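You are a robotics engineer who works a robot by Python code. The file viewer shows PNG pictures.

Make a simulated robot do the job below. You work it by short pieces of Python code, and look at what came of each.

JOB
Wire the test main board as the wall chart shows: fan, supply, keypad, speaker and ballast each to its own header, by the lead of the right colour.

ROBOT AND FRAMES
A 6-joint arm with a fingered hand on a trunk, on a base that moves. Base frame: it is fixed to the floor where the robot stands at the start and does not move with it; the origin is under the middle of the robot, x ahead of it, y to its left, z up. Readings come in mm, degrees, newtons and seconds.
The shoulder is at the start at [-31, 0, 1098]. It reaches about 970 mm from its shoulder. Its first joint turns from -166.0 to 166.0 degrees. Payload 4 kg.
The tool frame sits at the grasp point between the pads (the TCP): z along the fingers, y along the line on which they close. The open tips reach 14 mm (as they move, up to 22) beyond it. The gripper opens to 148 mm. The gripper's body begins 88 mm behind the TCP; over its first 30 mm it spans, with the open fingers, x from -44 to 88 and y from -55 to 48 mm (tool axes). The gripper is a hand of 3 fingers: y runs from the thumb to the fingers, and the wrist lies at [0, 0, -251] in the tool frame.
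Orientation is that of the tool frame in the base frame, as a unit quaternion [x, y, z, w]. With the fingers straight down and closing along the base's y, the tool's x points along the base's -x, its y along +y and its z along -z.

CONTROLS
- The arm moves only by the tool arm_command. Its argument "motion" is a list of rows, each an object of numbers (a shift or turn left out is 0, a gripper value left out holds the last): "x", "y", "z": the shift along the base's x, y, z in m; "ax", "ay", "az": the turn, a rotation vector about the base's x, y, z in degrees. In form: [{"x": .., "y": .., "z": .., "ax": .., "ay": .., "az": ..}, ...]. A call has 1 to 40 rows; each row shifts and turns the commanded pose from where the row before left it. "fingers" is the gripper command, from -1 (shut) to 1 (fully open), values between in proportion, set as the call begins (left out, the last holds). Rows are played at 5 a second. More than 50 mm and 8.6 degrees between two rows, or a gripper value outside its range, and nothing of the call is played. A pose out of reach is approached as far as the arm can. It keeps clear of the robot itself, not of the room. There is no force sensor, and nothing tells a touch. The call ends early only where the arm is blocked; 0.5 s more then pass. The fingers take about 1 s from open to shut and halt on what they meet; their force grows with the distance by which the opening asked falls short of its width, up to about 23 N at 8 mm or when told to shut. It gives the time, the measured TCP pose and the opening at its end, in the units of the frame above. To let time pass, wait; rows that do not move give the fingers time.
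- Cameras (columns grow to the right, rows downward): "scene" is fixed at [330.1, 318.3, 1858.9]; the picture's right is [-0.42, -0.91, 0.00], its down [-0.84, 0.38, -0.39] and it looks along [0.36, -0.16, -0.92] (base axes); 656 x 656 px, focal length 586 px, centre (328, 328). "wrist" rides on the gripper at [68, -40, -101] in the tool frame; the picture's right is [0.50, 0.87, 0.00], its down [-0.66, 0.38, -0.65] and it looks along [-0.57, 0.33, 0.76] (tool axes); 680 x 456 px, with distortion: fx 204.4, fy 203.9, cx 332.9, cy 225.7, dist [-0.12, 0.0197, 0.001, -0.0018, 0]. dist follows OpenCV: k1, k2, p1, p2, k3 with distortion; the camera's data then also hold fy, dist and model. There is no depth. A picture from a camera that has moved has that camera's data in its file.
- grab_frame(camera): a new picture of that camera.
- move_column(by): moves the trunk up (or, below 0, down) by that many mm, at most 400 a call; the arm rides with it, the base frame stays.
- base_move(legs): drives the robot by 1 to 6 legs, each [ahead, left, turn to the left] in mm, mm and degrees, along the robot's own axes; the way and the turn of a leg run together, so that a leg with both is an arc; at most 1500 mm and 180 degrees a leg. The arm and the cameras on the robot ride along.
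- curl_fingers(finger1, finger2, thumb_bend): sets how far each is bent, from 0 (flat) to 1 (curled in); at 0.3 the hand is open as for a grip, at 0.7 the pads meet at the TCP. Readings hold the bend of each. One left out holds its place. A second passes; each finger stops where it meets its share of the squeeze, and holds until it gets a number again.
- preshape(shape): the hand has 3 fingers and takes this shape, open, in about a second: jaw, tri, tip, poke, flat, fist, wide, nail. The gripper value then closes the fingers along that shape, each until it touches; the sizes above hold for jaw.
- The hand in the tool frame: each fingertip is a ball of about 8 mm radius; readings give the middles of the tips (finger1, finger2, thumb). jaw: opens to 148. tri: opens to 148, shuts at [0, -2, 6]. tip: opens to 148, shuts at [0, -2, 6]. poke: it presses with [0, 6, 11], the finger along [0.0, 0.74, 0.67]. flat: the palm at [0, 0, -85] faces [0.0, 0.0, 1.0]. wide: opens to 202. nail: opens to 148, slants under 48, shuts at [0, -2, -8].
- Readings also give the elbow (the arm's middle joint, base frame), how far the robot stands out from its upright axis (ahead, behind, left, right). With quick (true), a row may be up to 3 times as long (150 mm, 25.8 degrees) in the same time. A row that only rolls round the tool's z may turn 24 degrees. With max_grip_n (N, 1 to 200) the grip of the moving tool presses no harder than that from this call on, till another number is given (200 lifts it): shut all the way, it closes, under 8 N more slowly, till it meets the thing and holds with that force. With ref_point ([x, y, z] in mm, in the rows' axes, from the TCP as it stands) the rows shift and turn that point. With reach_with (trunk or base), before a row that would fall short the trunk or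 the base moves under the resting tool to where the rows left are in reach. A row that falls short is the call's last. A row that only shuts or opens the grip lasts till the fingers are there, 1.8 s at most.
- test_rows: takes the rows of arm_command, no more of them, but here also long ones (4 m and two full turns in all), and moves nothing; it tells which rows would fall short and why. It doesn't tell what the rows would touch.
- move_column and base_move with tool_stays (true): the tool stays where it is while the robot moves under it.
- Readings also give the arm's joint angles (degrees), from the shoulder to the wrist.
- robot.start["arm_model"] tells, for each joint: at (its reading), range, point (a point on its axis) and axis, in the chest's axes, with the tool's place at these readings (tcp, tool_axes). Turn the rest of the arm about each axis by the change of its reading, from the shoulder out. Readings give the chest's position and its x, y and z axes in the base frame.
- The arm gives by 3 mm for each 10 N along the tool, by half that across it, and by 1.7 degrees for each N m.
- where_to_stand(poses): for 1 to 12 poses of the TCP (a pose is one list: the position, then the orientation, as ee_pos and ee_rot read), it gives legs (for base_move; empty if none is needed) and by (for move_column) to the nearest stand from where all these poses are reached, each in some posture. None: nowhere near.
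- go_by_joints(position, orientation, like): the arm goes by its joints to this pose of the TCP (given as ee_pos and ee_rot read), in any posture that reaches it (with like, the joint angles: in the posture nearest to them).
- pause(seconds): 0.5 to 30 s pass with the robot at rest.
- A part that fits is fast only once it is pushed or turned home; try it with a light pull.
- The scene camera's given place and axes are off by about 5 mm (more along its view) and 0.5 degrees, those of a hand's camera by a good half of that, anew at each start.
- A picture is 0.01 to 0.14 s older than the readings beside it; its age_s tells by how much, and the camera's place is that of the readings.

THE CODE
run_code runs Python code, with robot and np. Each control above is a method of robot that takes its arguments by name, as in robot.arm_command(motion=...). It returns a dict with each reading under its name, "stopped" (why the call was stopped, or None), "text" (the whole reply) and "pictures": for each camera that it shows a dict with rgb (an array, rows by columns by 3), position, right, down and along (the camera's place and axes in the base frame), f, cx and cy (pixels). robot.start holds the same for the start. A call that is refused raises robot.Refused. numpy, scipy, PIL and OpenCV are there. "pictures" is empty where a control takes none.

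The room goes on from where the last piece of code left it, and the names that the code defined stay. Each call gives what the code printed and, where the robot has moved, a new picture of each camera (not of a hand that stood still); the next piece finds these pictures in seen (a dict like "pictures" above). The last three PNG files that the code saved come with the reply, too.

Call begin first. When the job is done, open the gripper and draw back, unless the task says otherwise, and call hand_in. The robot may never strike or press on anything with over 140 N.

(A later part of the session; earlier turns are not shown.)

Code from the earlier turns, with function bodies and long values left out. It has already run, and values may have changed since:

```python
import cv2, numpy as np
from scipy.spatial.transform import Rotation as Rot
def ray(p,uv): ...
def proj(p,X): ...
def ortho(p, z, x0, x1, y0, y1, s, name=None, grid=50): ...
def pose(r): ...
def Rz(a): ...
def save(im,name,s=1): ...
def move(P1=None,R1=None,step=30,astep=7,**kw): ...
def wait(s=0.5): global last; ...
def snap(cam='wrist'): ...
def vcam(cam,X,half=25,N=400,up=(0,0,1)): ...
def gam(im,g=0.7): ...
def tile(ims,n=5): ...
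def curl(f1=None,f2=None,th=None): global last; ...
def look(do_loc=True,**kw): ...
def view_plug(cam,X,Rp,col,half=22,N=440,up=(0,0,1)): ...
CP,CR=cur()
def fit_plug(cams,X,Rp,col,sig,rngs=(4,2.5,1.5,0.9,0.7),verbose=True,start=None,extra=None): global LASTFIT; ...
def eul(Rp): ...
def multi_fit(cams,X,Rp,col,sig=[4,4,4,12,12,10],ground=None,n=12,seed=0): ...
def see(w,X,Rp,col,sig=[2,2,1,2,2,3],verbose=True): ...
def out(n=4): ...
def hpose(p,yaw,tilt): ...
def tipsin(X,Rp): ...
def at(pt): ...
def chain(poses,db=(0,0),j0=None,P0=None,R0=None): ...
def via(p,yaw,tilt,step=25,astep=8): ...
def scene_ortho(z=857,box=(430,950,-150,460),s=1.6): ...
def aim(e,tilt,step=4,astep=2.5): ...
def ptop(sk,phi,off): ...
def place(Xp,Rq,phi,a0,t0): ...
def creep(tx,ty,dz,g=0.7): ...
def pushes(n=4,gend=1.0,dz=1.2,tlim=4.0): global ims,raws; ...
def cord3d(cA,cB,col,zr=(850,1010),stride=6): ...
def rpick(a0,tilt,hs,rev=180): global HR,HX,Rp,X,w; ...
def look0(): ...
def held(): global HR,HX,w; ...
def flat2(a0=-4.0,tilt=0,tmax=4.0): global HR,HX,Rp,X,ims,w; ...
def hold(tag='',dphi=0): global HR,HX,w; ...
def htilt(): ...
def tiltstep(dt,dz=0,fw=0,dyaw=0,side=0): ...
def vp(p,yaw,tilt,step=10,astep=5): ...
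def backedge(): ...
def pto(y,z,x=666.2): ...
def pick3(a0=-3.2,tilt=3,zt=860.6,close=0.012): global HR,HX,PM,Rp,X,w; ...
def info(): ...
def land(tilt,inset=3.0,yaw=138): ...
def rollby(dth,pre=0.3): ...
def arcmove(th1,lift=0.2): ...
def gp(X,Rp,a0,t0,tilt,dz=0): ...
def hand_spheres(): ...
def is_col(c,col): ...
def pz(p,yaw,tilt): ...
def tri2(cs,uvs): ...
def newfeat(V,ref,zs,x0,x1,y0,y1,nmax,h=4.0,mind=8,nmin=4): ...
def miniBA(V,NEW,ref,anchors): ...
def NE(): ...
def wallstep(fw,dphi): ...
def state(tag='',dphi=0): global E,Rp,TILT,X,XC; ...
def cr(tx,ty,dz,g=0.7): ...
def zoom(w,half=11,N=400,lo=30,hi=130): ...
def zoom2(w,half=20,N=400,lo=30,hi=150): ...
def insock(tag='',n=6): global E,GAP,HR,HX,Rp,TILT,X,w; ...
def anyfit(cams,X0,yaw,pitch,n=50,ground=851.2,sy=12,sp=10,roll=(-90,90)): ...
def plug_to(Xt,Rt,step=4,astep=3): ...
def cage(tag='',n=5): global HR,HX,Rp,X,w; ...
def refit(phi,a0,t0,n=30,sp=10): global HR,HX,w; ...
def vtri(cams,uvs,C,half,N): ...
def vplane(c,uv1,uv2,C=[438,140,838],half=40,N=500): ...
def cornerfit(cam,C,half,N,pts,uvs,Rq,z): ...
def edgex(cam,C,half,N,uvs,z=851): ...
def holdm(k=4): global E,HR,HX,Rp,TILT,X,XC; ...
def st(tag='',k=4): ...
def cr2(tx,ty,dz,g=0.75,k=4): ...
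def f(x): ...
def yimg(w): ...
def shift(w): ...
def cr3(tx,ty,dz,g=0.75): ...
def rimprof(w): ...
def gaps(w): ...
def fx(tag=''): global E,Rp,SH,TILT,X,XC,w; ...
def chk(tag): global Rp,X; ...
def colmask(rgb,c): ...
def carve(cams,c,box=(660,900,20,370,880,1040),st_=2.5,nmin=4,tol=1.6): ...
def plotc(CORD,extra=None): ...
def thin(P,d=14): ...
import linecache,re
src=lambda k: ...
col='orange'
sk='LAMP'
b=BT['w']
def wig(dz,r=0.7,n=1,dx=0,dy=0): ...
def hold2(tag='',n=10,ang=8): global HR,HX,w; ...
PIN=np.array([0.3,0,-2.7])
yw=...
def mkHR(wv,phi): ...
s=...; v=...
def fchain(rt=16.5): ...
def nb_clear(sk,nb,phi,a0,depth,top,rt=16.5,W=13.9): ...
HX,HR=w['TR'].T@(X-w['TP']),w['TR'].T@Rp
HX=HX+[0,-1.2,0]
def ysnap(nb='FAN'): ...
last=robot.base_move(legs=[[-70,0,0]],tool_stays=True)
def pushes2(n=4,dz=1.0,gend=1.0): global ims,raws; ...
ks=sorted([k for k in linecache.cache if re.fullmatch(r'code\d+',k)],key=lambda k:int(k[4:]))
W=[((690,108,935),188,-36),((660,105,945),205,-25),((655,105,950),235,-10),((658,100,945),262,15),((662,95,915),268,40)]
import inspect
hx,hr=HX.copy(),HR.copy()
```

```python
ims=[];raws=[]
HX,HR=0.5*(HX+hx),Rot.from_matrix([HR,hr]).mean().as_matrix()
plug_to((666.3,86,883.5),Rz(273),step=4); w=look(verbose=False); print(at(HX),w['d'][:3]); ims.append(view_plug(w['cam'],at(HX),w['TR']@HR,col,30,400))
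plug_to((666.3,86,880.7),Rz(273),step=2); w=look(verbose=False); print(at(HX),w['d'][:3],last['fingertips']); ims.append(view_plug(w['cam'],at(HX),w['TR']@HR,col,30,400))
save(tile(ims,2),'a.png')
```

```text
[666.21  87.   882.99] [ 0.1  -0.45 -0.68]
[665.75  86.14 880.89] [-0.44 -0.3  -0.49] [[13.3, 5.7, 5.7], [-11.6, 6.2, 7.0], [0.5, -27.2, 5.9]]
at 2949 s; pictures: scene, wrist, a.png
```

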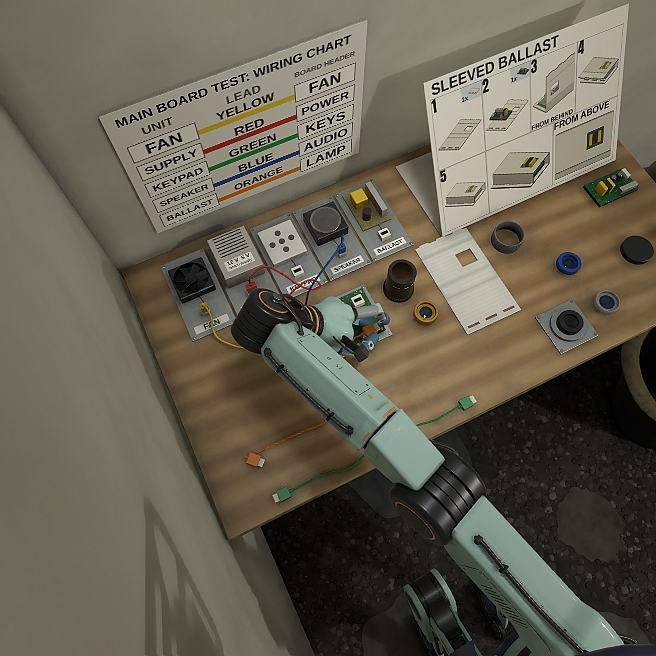

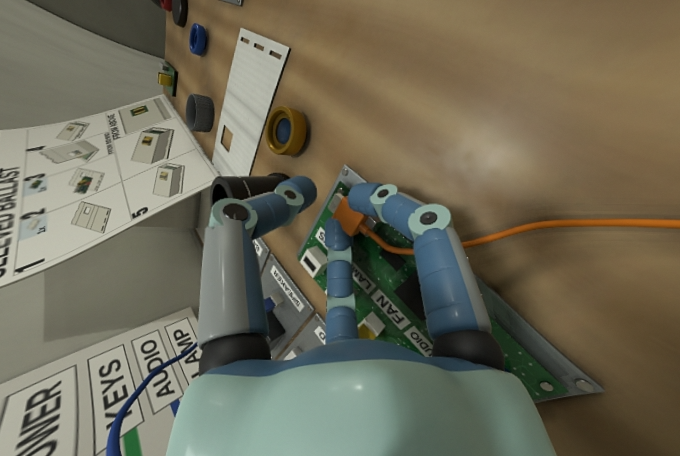

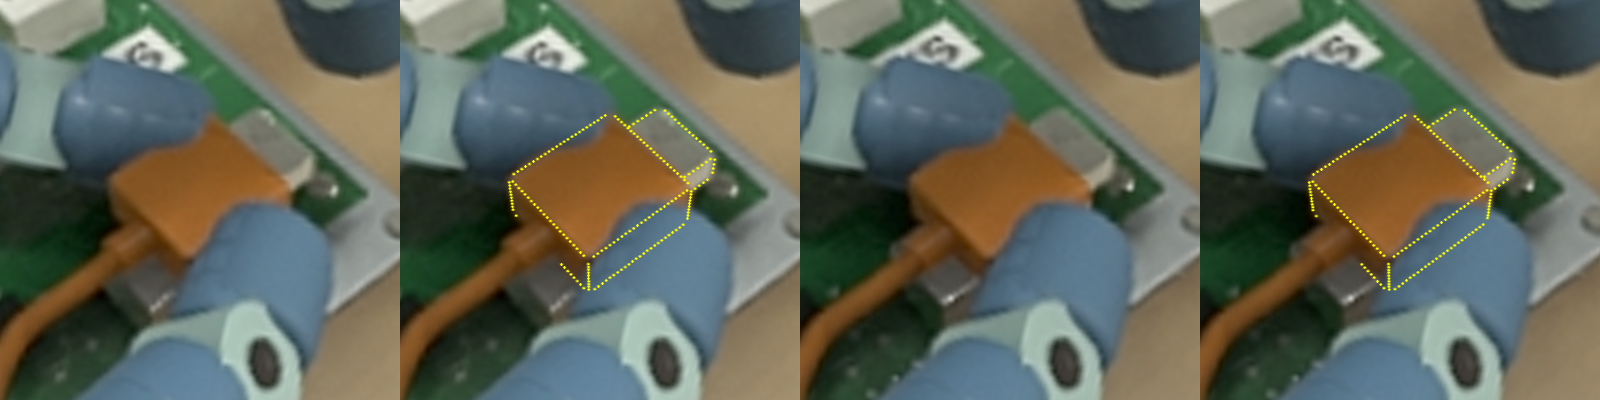

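```python
ims=[];raws=[]
X,Rp=at(HX),w['TR']@HR
curl(b-0.02,b-0.02); wait(); w=look(verbose=False); 
X,Rp=see(w,X,Rp,col,sig=[3,3,1.0,3,3,6]); print(X,eul(Rp),tipsin(X,Rp),last['fingertips'])
save(view_plug(w['cam'],X,Rp,col,30,500),'a.png')
```

```text
see [669.3  84.9 881.7] [-84.7  -5.8   1.7] 50 93
[669.28  84.89 881.67] [-84.7  -5.8   1.7] [[-7.6, -23.2, -3.7], [-1.0, 17.5, -6.2]] [[21.1, 12.5, 6.1], [-20.2, 12.7, 6.2], [0.5, -27.2, 5.9]]
at 2951 s; pictures: scene, wrist, a.png
```

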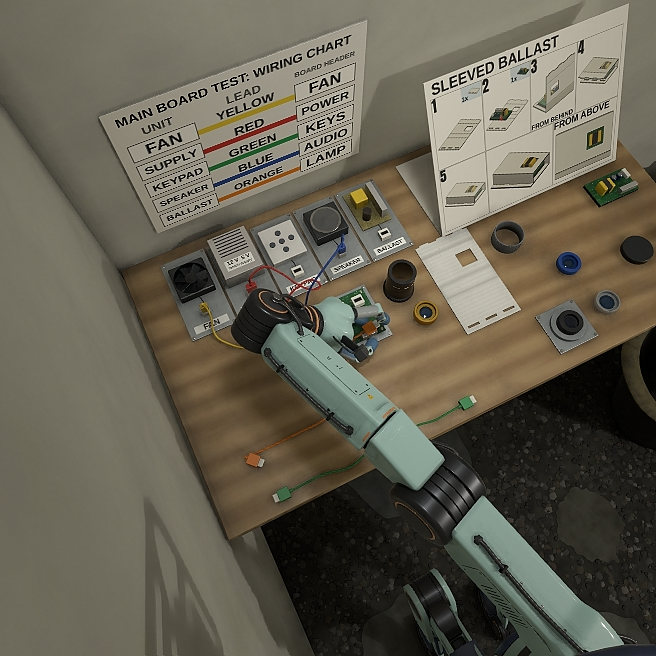

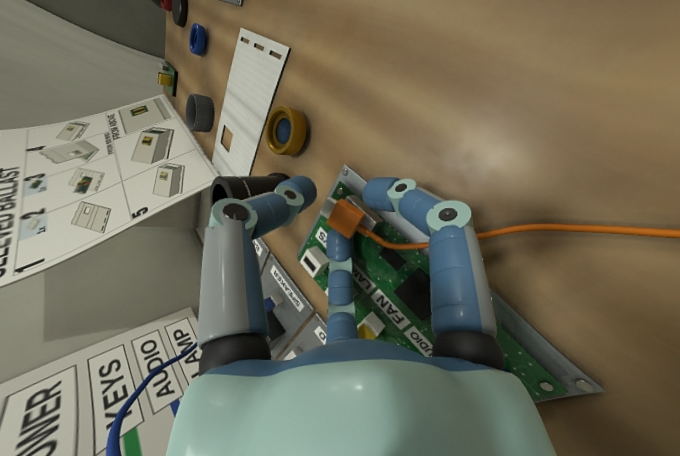

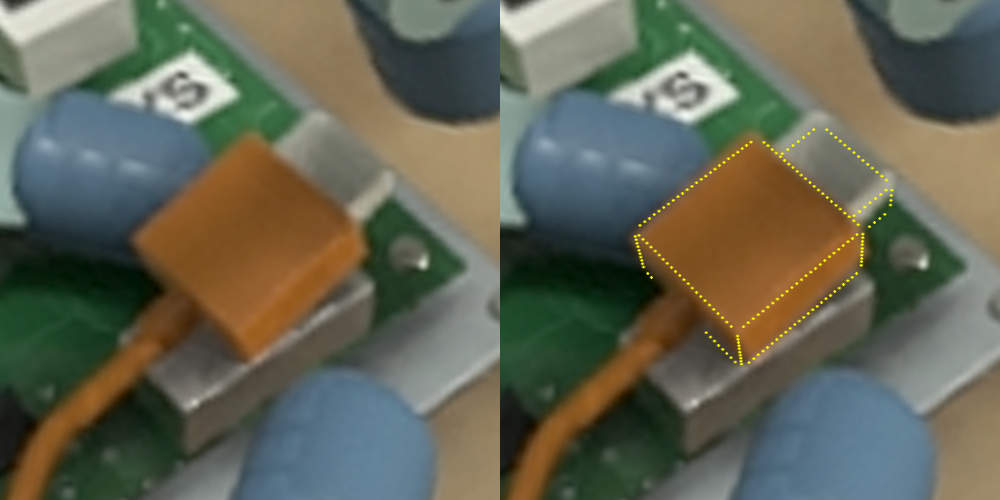

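```python
wait(); w=look(verbose=False)
rs=np.random.RandomState(0); res=[]
for i in range(24):
    X1=X+rs.randn(3)*[2,2,2]; R1=Rp@Rot.from_rotvec(rs.randn(3)*[12,10,5],degrees=True).as_matrix()
    X2,R2=fit_plug(w['cam'],X1,R1,col,[4,4,4,12,12,8],rngs=(3,2,1.2,0.8,0.7),verbose=False); res.append((LASTFIT['inl'],X2,R2))
res.sort(key=lambda r:-r[0])
for r in res[:6]: print(r[0],r[1].round(1),eul(r[2]))
_,X,Rp=res[0]; print(tipsin(X,Rp))
save(view_plug(w['cam'],X,Rp,col,30,500),'a.png')
```

```text
99 [669.1  84.8 882.7] [-84.7 -16.1   2.9]
98 [669.   84.9 882.8] [-84.8 -16.1   3.3]
97 [669.1  84.9 882.7] [-84.7 -16.    3.1]
97 [669.   84.9 882.8] [-84.7 -15.8   3. ]
97 [669.1  84.9 882.7] [-84.6 -15.8   3. ]
97 [669.   84.9 882.7] [-84.8 -16.2   2.8]
[[-8.6, -23.1, -2.8], [-2.3, 17.5, -7.3]]
at 2952 s; pictures: scene, wrist, a.png
```

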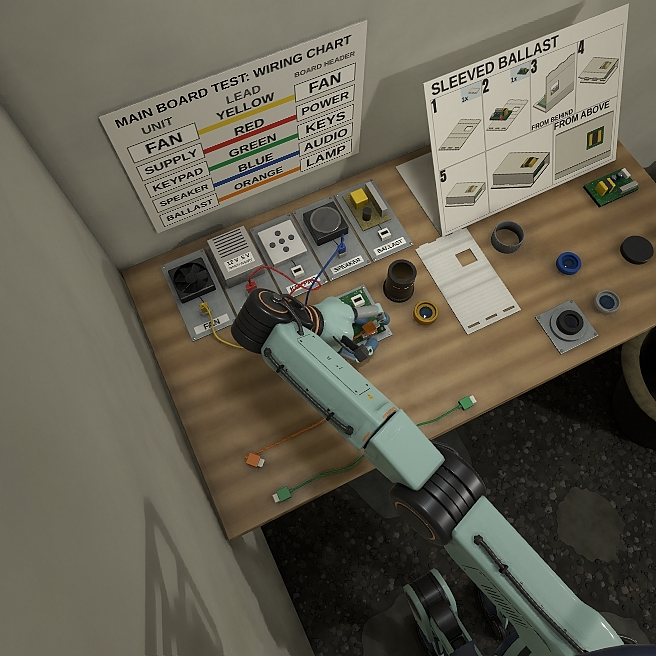

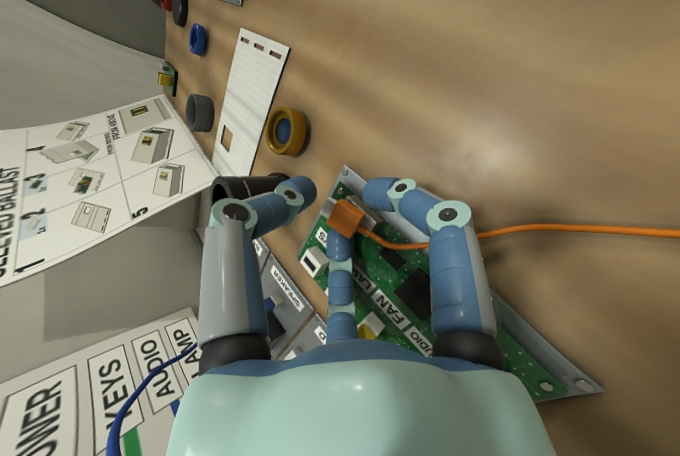

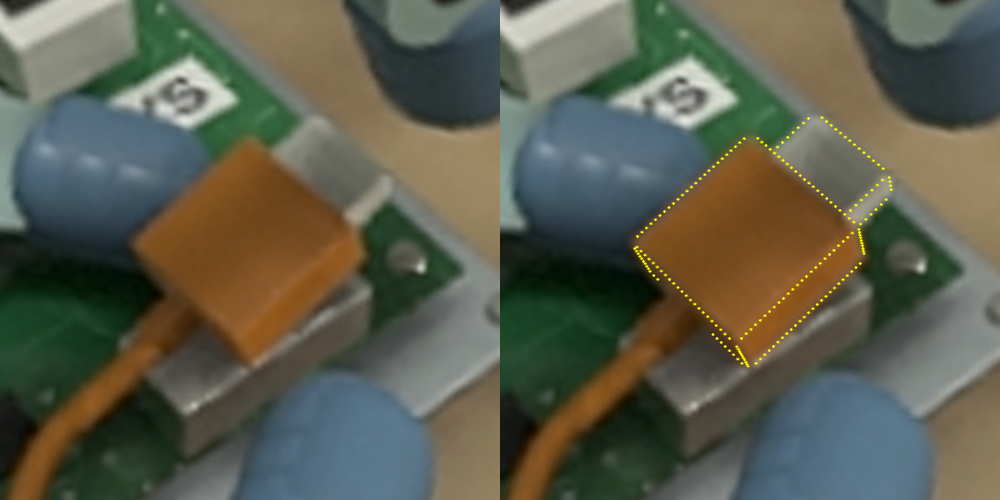

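```python
ims=[];raws=[]
place(X,Rp,36,-3.0,0.3); w=look(verbose=False); X,Rp=see(w,X,Rp,col,sig=[2,2,1,3,4,3]); print(tipsin(X,Rp),last['joint angles']); ims.append(view_plug(w['cam'],X,Rp,col,30,400))
curl(b-0.006,b-0.006); wait(); w=look(verbose=False); X,Rp=see(w,X,Rp,col,sig=[2,2,1,3,4,3]); print(tipsin(X,Rp),last['fingertips']); ims.append(view_plug(w['cam'],X,Rp,col,30,400))
save(tile(ims,2),'a.png')
```

```text
see [668.9  85.  882.7] [-85.7 -17.    2.6] 97 121
[[-1.4, -20.0, 0.4], [-2.2, 21.7, 0.7]] [-23.8, 42.1, 0.0, 48.9, -54.4, 94.5, -65.5]
  see [669.3  84.9 882.7] [-84.9 -16.3   1.8] 67 101
[[-0.3, -16.6, 0.9], [0.4, 19.3, 1.9]] [[17.7, 10.9, 6.5], [-18.2, 10.1, 6.7], [0.5, -27.2, 5.9]]
at 2955 s; pictures: scene, wrist, a.png
```

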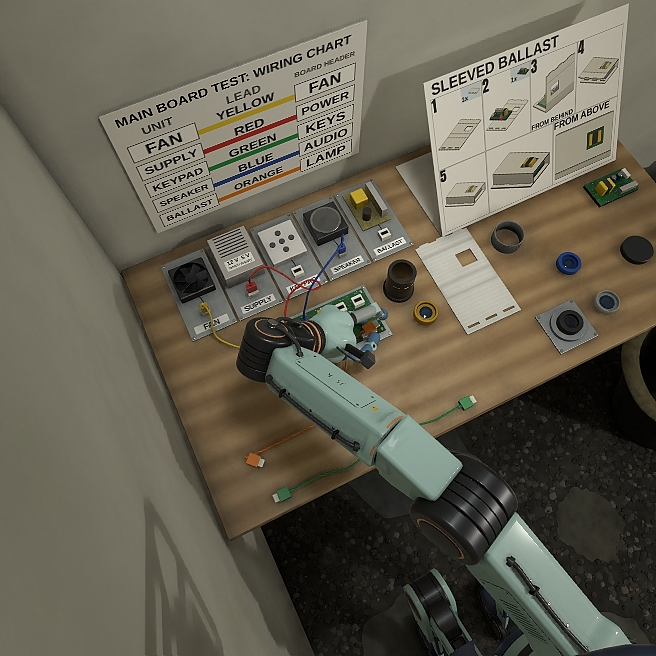

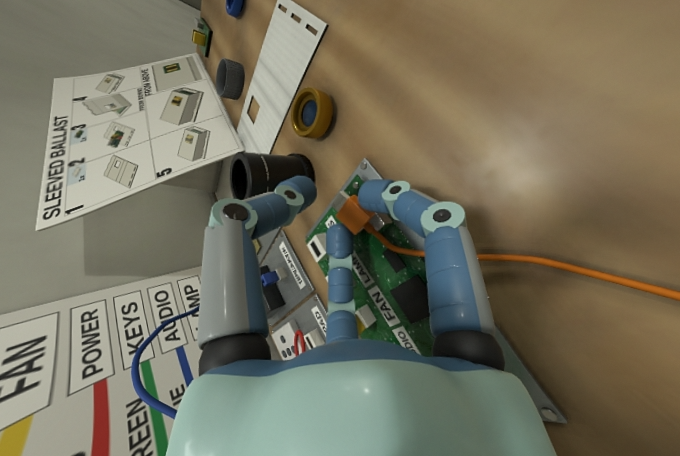

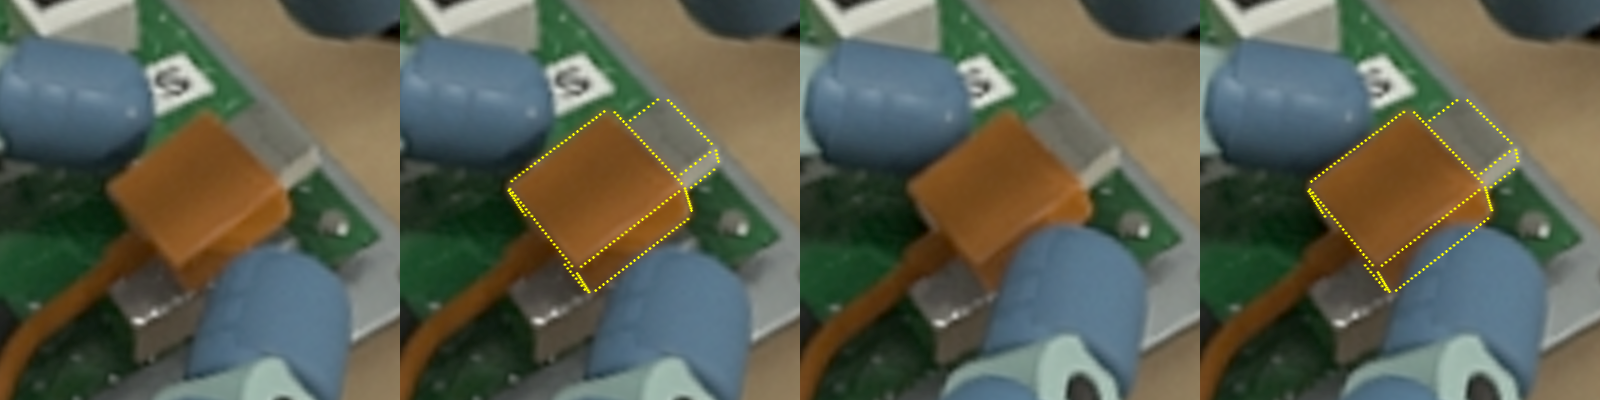

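```python
ims=[];raws=[]
place(X,Rp,36,-3.0,0.5); w=look(verbose=False); X,Rp=see(w,X,Rp,col,sig=[1,1,0.5,2,2,2]); print(tipsin(X,Rp)); ims.append(view_plug(w['cam'],X,Rp,col,30,400))
curl(b+0.012,b+0.012); wait(); w=look(verbose=False); X,Rp=see(w,X,Rp,col,sig=[2,2,1,3,4,3]); print(tipsin(X,Rp),last['fingertips']); ims.append(view_plug(w['cam'],X,Rp,col,30,400))
HX,HR=w['TR'].T@(X-w['TP']),w['TR'].T@Rp
save(tile(ims,2),'a.png')
```

```text
see [666.9  81.6 882.9] [-86.7 -13.7   1.6] 79 110
[[-6.0, -16.4, 0.2], [-6.4, 19.5, 0.9]]
  see [667.2  80.  882.6] [-87.1  -8.8   4.8] 96 111
[[-6.6, -16.0, 1.2], [-8.9, 16.9, -0.1]] [[17.1, 10.3, 7.0], [-15.9, 10.8, 6.2], [0.5, -27.2, 5.9]]
at 2960 s; pictures: scene, wrist, a.png
```

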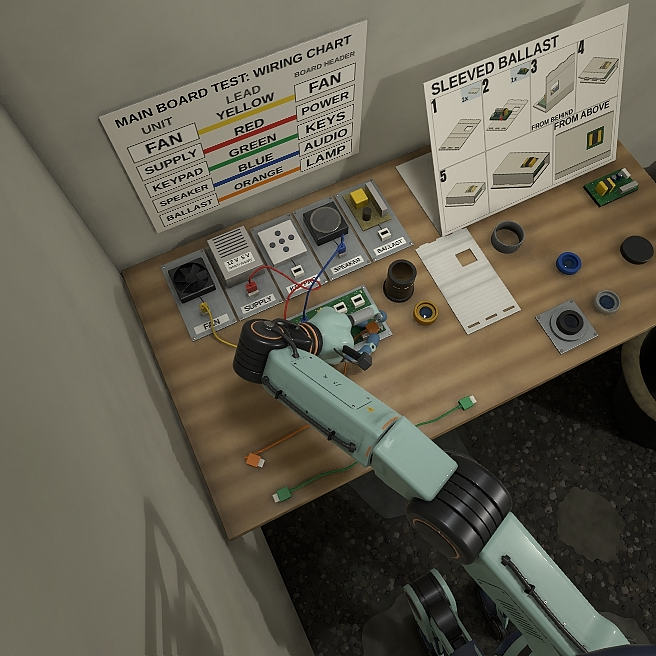

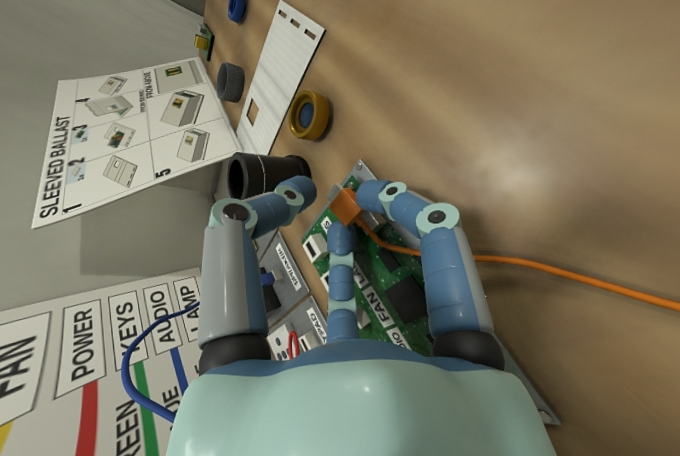

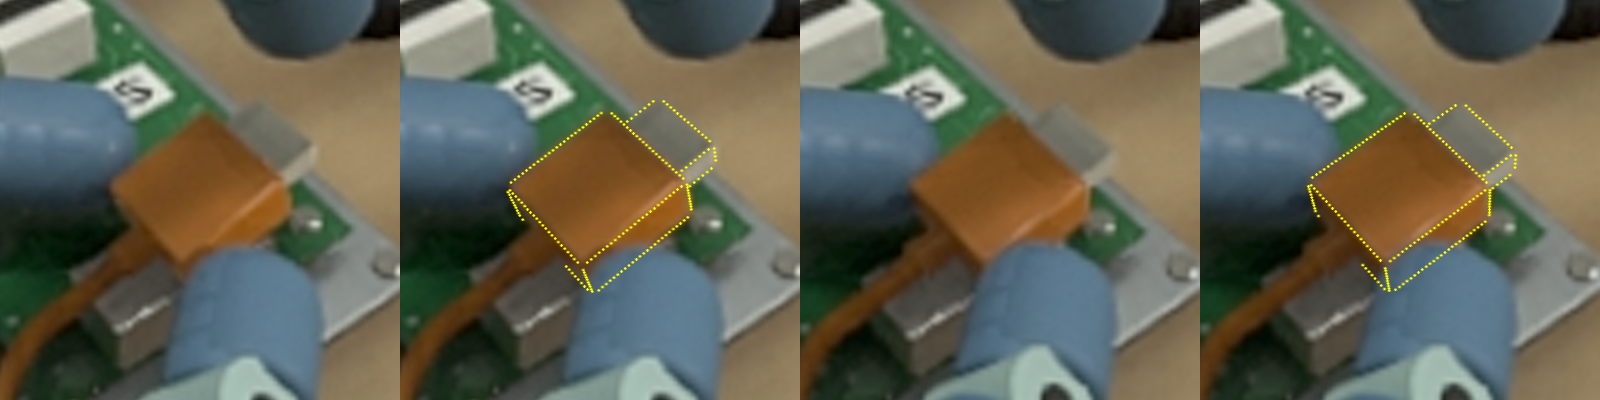

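```python
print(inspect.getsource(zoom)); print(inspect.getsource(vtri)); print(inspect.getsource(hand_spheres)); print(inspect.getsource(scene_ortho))
s=robot.grab_frame(camera='scene')['pictures']['scene']
im1=cv2.resize(s['rgb'][290:450,280:440],None,fx=5,fy=5,interpolation=cv2.INTER_CUBIC)
v=vcam(w['cam'],(645,120,880),70,800)
save(np.hstack([im1,gam(v['rgb'],0.8)]),'a.png')
```

```text
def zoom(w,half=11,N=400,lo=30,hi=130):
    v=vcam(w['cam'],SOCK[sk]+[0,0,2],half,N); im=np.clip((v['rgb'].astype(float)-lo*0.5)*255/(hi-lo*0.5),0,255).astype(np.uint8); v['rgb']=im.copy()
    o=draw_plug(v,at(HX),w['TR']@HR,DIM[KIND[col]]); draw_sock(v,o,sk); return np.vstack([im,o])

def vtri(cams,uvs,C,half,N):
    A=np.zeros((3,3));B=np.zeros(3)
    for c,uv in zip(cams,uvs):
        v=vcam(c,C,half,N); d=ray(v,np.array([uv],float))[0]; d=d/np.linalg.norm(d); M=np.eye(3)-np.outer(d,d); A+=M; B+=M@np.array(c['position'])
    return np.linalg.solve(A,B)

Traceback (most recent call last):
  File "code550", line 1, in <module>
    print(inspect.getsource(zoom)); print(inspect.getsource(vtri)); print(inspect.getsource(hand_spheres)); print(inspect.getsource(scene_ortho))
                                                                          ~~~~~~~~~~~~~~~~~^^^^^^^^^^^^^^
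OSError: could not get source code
at 2960 s; pictures: none, as the robot has not moved
```

```python
s=robot.grab_frame(camera='scene')['pictures']['scene']
im1=cv2.resize(s['rgb'][290:450,280:440],None,fx=5,fy=5,interpolation=cv2.INTER_CUBIC)
v=vcam(w['cam'],(645,120,880),70,800)
save(np.hstack([im1,gam(v['rgb'],0.8)]),'a.png')
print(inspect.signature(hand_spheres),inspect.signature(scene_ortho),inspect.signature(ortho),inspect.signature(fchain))
print(w['cam']['position'])
```

```text
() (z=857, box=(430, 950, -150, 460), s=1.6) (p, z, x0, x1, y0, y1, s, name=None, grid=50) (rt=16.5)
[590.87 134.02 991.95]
at 2960 s; pictures: a.png
```

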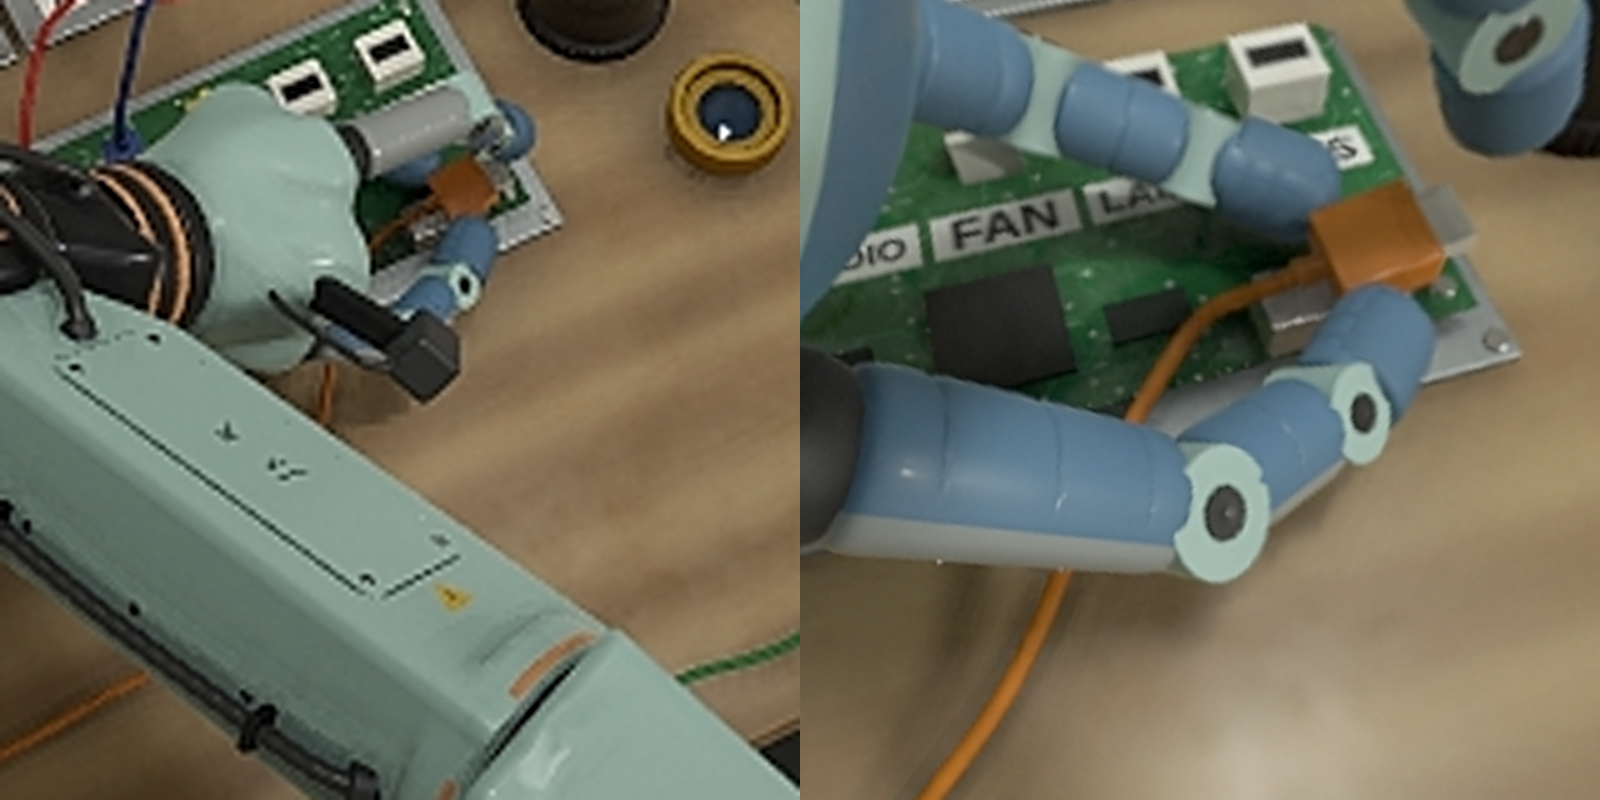

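```python
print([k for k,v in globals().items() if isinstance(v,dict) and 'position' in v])
print('plug in scene',proj(s,X+Rp[:,2]*4.8), 'seen',(280+463/5-0.4,290+186/5-0.4))
off=np.array([280+463/5-0.4,290+186/5-0.4])-proj(s,X+Rp[:,2]*4.8)[0]
cur=np.array([(420,205),(395,225),(372,248),(345,300),(330,365),(325,420)])/5+[279.6,289.6]-off
cur=np.concatenate([np.linspace(cur[i],cur[i+1],30) for i in range(len(cur)-1)])
o=np.array(v['position'])
for uv in [(500,272),(450,292),(410,315),(380,345),(340,410),(260,575),(230,650),(190,720)]:
    d=ray(v,np.array([uv],float))[0]; zs=np.arange(850,900,0.5); P=o+np.outer((zs-o[2])/d[2],d); e=np.linalg.norm(proj(s,P)[:,None]-cur[None],axis=2).min(1); i=e.argmin(); print(uv,P[i].round(0),e[i].round(1),e[[0,-1]].round(1))
S=fchain(16.5); print(S.round(0)); print((S[:,:3]@w['TR'].T+w['TP']).round(0))
```

```text
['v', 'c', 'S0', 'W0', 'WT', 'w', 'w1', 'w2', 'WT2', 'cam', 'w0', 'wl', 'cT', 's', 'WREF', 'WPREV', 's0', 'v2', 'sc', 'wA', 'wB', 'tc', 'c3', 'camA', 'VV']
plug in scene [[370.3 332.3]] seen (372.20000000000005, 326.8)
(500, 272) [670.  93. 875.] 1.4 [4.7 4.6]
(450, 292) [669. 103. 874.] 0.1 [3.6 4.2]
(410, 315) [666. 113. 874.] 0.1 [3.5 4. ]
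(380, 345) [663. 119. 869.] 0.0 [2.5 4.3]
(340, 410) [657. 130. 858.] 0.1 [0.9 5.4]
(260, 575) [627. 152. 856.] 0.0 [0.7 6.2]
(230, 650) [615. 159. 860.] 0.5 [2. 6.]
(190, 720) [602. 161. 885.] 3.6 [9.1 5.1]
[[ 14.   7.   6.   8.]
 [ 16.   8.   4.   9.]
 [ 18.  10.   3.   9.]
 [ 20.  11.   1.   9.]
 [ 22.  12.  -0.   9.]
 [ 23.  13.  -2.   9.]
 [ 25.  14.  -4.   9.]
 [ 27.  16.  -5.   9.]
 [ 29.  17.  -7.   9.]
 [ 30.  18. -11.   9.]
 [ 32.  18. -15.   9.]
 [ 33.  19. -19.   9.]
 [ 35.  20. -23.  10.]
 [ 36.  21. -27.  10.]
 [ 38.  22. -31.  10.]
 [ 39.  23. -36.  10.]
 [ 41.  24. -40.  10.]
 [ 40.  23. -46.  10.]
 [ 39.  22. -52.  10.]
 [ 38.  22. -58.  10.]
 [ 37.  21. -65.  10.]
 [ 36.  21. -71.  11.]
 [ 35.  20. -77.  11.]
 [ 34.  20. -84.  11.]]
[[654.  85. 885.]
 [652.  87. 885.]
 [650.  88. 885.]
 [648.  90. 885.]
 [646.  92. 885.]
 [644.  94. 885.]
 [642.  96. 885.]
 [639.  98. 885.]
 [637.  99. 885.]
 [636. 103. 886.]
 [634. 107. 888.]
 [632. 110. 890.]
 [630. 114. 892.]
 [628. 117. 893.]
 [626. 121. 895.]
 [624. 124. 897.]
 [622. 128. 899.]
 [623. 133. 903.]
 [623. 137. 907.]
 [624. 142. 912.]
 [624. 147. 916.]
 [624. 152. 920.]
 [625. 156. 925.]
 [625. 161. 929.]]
at 2960 s; pictures: none, as the robot has not moved
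```

```python
ims=[]
wait(); w=look(verbose=False); X,Rp=see(w,X,Rp,col,sig=[2,2,1,3,4,3]); print(tipsin(X,Rp),last['fingertips'])
curl(b-0.006,b-0.006); w=look(verbose=False); X,Rp=see(w,X,Rp,col,sig=[2,2,1,3,4,3]); print(tipsin(X,Rp),last['fingertips']); ims.append(view_plug(w['cam'],X,Rp,col,30,400))
Xl=np.array([X[0],X[1]-0.6,880.0]); yw=eul(Rp)[0]
place(Xl,Rz(yw),58,-4.0,0.0); w=look(verbose=False); X,Rp=multi_fit(w['cam'],X,Rp,col,sig=[3,3,2,5,8,5],n=6); print(tipsin(X,Rp),last['joint angles']); ims.append(view_plug(w['cam'],X,Rp,col,30,400))
save(tile(ims,2),'a.png')
```

```text
Traceback (most recent call last):
  File "code553", line 2, in <module>
    wait(); w=look(verbose=False); X,Rp=see(w,X,Rp,col,sig=[2,2,1,3,4,3]); print(tipsin(X,Rp),last['fingertips'])
              ~~~~^^^^^^^^^^^^^^^
  File "code23", line 33, in look
    w=prep(snap())
           ~~~~^^
  File "code12", line 29, in snap
    p['P'],p['R']=cur(); p['CP']=CP.copy(); p['CR']=CR.copy(); p['tips']=last.get('fingertips'); p['j']=last.get('joint angles')
                  ~~~^^
TypeError: 'numpy.ndarray' object is not callable
at 2960 s; pictures: scene, wrist
```

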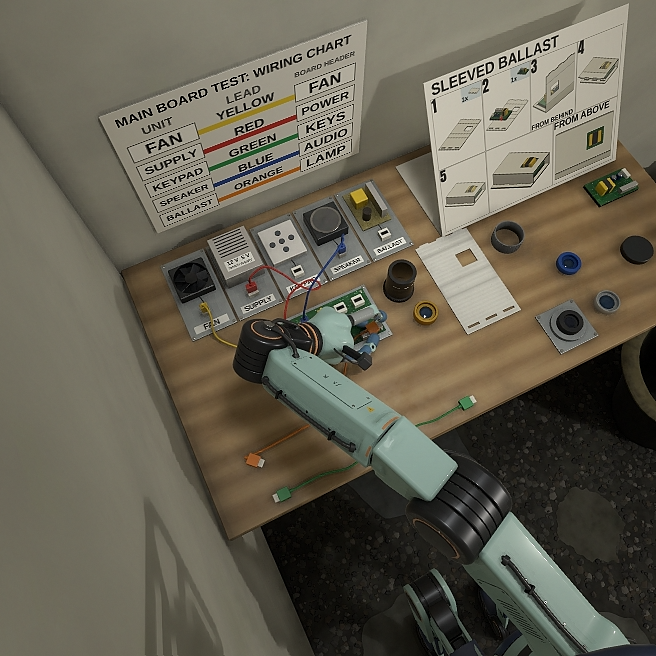

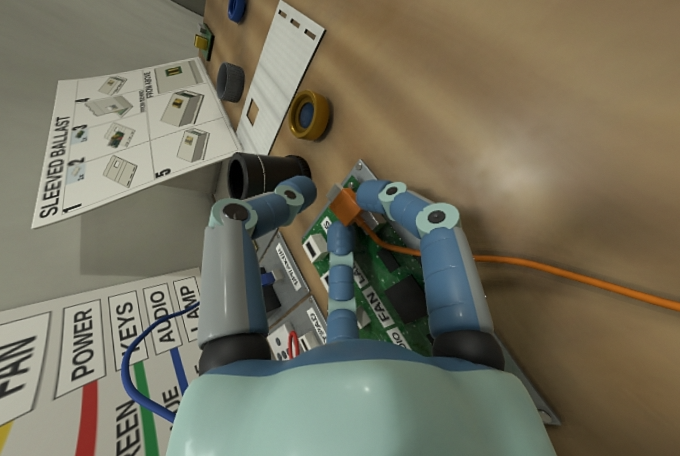

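```python
import linecache,re
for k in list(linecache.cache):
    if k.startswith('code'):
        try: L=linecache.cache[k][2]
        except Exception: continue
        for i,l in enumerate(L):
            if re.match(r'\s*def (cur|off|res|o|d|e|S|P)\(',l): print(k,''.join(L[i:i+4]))
print(cur.shape)
import dis
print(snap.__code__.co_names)
fns=[f for f in globals().values() if inspect.isfunction(f)]
for nm in ['cur','off','res','o','d','e','S','P','zs','s','v','rs']:
    print(nm,[f.__name__ for f in fns if any(i.opname=='LOAD_GLOBAL' and i.argval==nm for i in dis.get_instructions(f))])
```

```text
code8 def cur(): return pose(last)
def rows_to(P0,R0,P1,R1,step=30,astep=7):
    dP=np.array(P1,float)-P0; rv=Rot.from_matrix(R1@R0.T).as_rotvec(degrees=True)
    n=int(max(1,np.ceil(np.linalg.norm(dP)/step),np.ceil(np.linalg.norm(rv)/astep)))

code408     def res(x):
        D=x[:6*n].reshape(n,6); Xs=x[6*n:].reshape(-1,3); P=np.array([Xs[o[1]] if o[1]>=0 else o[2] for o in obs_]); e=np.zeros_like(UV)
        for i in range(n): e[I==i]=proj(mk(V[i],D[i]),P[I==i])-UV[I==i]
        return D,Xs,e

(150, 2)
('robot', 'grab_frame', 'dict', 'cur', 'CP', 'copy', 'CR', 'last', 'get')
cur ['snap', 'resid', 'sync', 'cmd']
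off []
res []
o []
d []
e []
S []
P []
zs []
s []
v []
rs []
at 2960 s; pictures: none, as the robot has not moved
```

```python
def cur(): return pose(last)
ims=[]
wait(); w=look(verbose=False); X,Rp=see(w,X,Rp,col,sig=[2,2,1,3,4,3]); print(tipsin(X,Rp),last['fingertips'])
curl(b-0.006,b-0.006); w=look(verbose=False); X,Rp=see(w,X,Rp,col,sig=[2,2,1,3,4,3]); print(tipsin(X,Rp),last['fingertips']); ims.append(view_plug(w['cam'],X,Rp,col,30,400))
Xl=np.array([X[0],X[1]-0.6,880.0]); yw=eul(Rp)[0]
place(Xl,Rz(yw),58,-4.0,0.0); w=look(verbose=False); X,Rp=multi_fit(w['cam'],X,Rp,col,sig=[3,3,2,5,8,5],n=6); print(tipsin(X,Rp),last['joint angles']); ims.append(view_plug(w['cam'],X,Rp,col,30,400))
save(tile(ims,2),'a.png')
```

```text
see [667.6  79.6 882. ] [-87.6  -8.6   5.5] 92 111
[[-6.7, -16.3, 2.0], [-9.4, 16.6, 0.3]] [[17.1, 10.3, 7.0], [-15.9, 10.8, 6.2], [0.5, -27.2, 5.9]]
  see [667.8  79.  881.4] [-88.1 -11.5   2.6] 97 116
[[-8.5, -18.3, 2.8], [-9.4, 16.8, 3.1]] [[18.7, 11.1, 5.5], [-16.4, 9.9, 5.9], [0.5, -27.2, 5.9]]
multi [668.   78.7 881.4] [-87.  -11.    1.4] (117, 131) lowest 874.6
[[-3.5, -17.5, -0.5], [-4.1, 19.2, -2.2]] [-24.0, 50.6, 0.0, 36.8, -58.9, 104.1, -68.9]
at 2965 s; pictures: scene, wrist, a.png
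```

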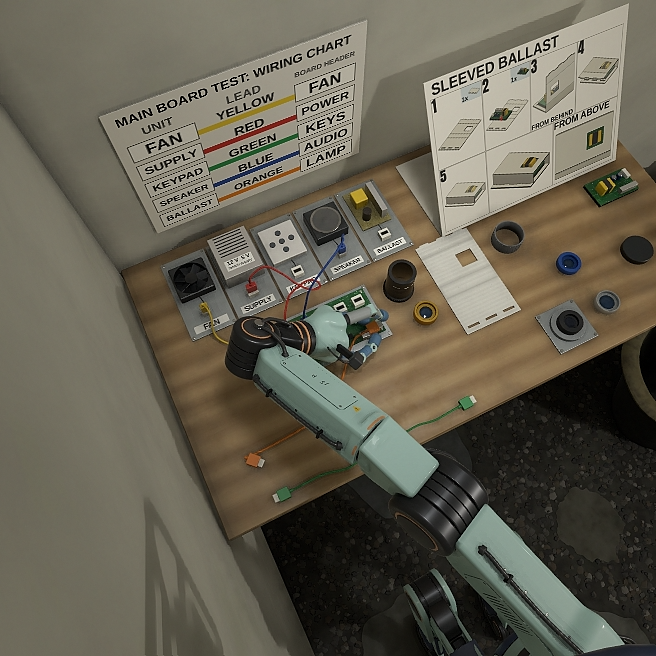

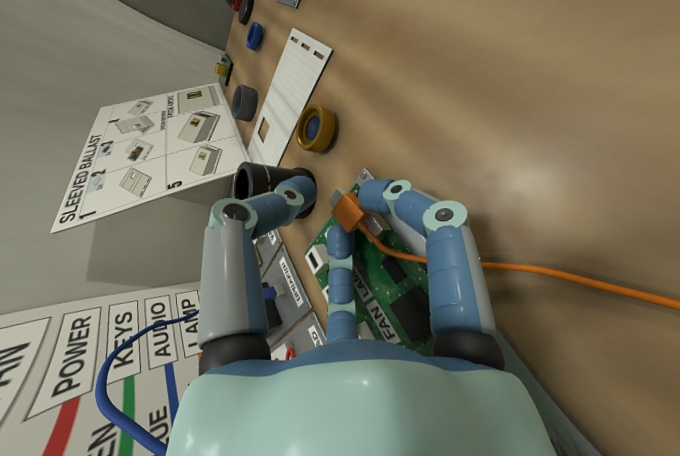

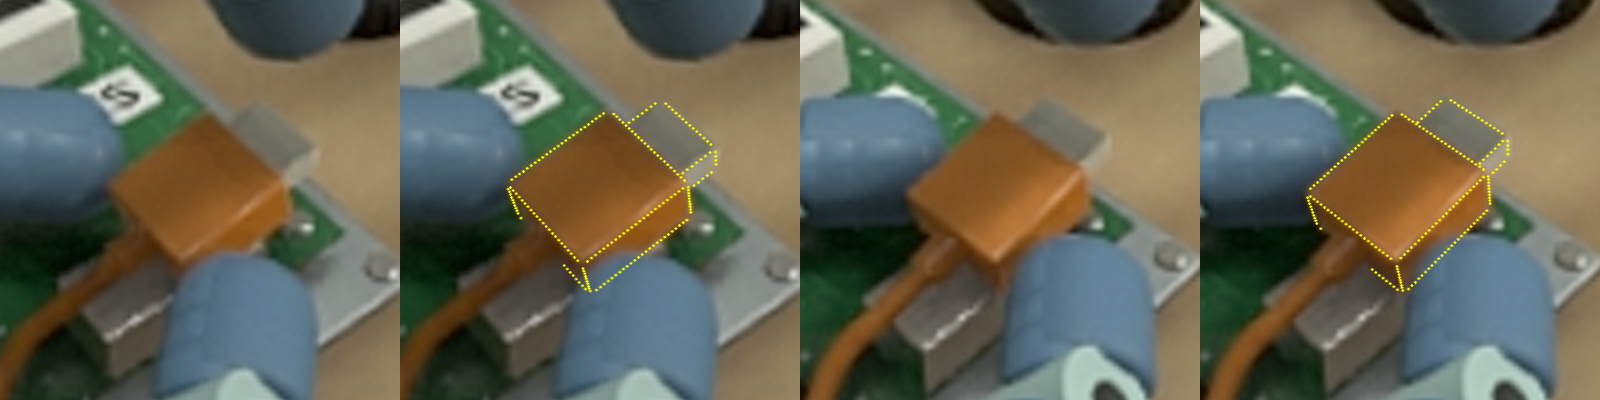

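```python
ims=[]
for th in (0.66,0.685,0.70):
    curl(th=th); w=look(verbose=False); X,Rp=see(w,X,Rp,col,sig=[2,2,1,3,5,3]); T=(w['TP']+np.array(last['fingertips'])@w['TR'].T-X)@Rp; print(th,T.round(1).tolist(),last['fingertips'],last['bend']); ims.append(view_plug(w['cam'],X,Rp,col,30,400))
save(tile(ims,2),'a.png')
```

```text
see [668.1  78.6 881.3] [-87.2 -11.3   1.7] 104 120
0.66 [[-3.5, -17.6, -0.2], [-4.3, 19.1, -2.1], [13.5, 1.5, 17.7]] [[18.8, 10.0, 5.9], [-17.9, 11.4, 5.4], [0.0, -14.9, 5.4]] [0.63, 0.63, 0.66]
  see [668.2  78.4 881.1] [-87.6 -11.7   2.1] 87 101
0.685 [[-3.5, -17.7, 0.1], [-4.5, 19.0, -2.0], [12.0, 1.7, 15.4]] [[18.8, 10.0, 5.9], [-17.9, 11.4, 5.4], [-0.2, -12.2, 5.9]] [0.63, 0.63, 0.67]
  see [668.8  77.8 881.2] [-88.8  -9.    0.6] 74 97
0.7 [[-3.8, -18.4, -0.5], [-5.5, 18.3, -1.6], [7.4, 0.9, 12.7]] [[18.8, 10.0, 5.9], [-17.9, 11.4, 5.4], [-0.2, -7.6, 5.7]] [0.63, 0.63, 0.7]
at 2968 s; pictures: scene, wrist, a.png
```

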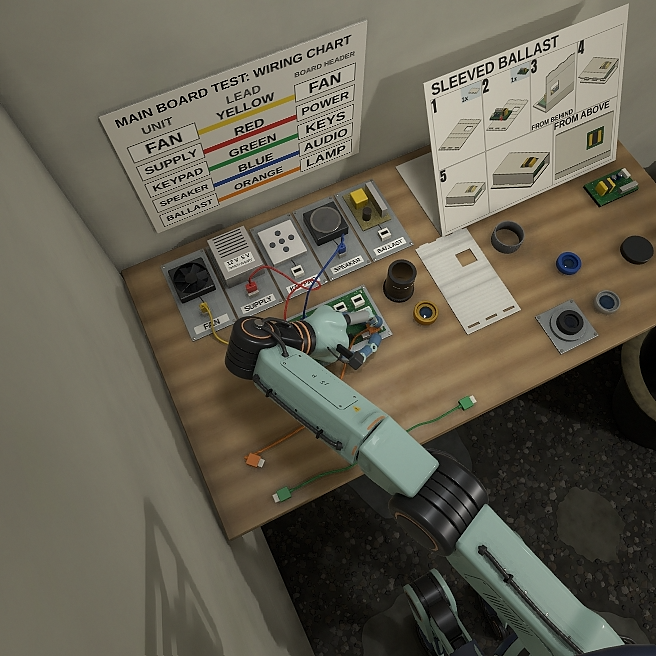

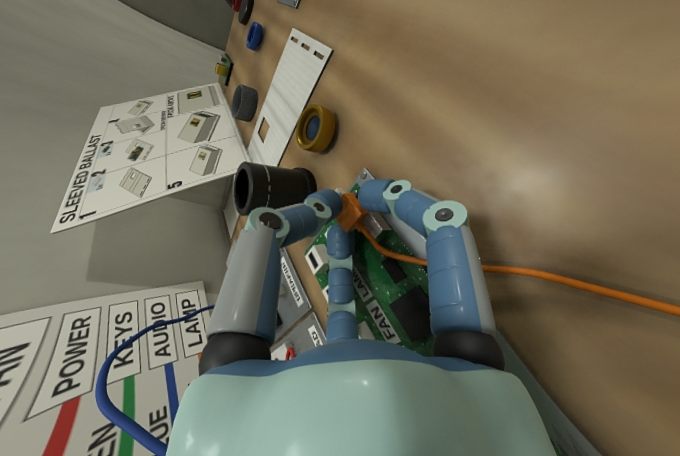

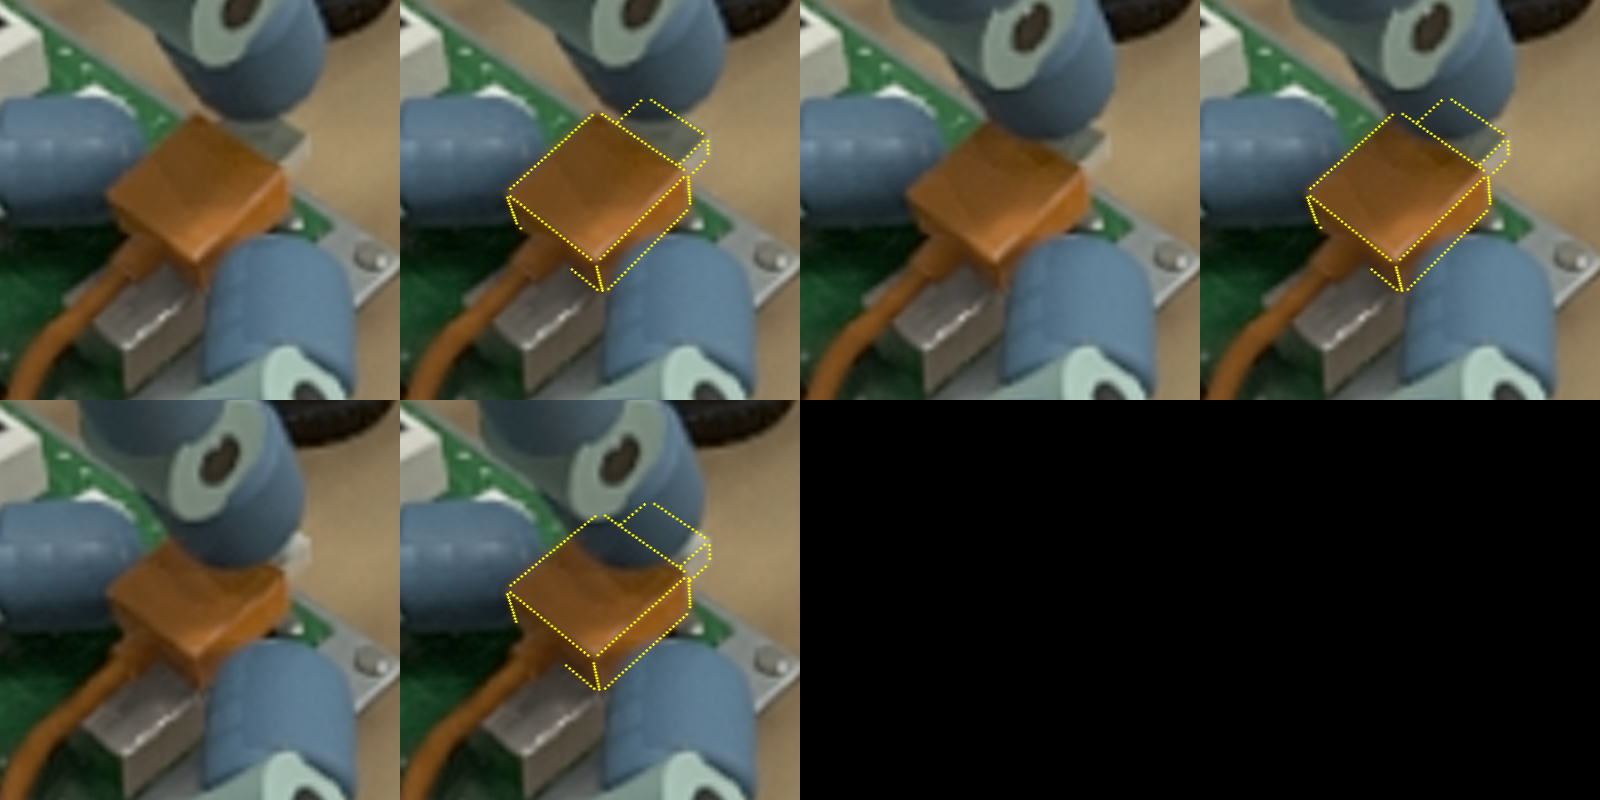

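```python
ims=[]
for th in (0.712,0.722):
    curl(th=th); w=look(verbose=False); X,Rp=multi_fit(w['cam'],X,Rp@Rot.from_rotvec([0,3,0],degrees=True).as_matrix(),col,sig=[2,2,1,3,5,3],n=5,ground=874.8); T=(w['TP']+np.array(last['fingertips'])@w['TR'].T-X)@Rp; print(th,T.round(1).tolist(),last['fingertips'],last['bend']); ims.append(view_plug(w['cam'],X,Rp,col,30,400))
    if eul(Rp)[1]>-2: break
save(tile(ims,2),'a.png')
```

```text
multi [668.8  77.6 880.9] [-88.8  -5.8  -2.2] (76, 95) lowest 874.7
0.712 [[-3.9, -18.3, -1.3], [-5.5, 18.4, -0.7], [5.4, -0.2, 12.6]] [[18.8, 10.0, 5.9], [-17.9, 11.4, 5.4], [0.2, -6.2, 5.3]] [0.63, 0.63, 0.7]
multi [668.8  77.3 880.3] [-88.5  -2.3  -2.1] (80, 91) lowest 874.7
0.722 [[-4.2, -18.3, -0.9], [-5.6, 18.4, -0.4], [2.3, 0.2, 13.3]] [[18.8, 10.0, 5.9], [-17.9, 11.4, 5.4], [-0.2, -4.9, 3.7]] [0.63, 0.63, 0.72]
at 2970 s; pictures: scene, wrist, a.png
```

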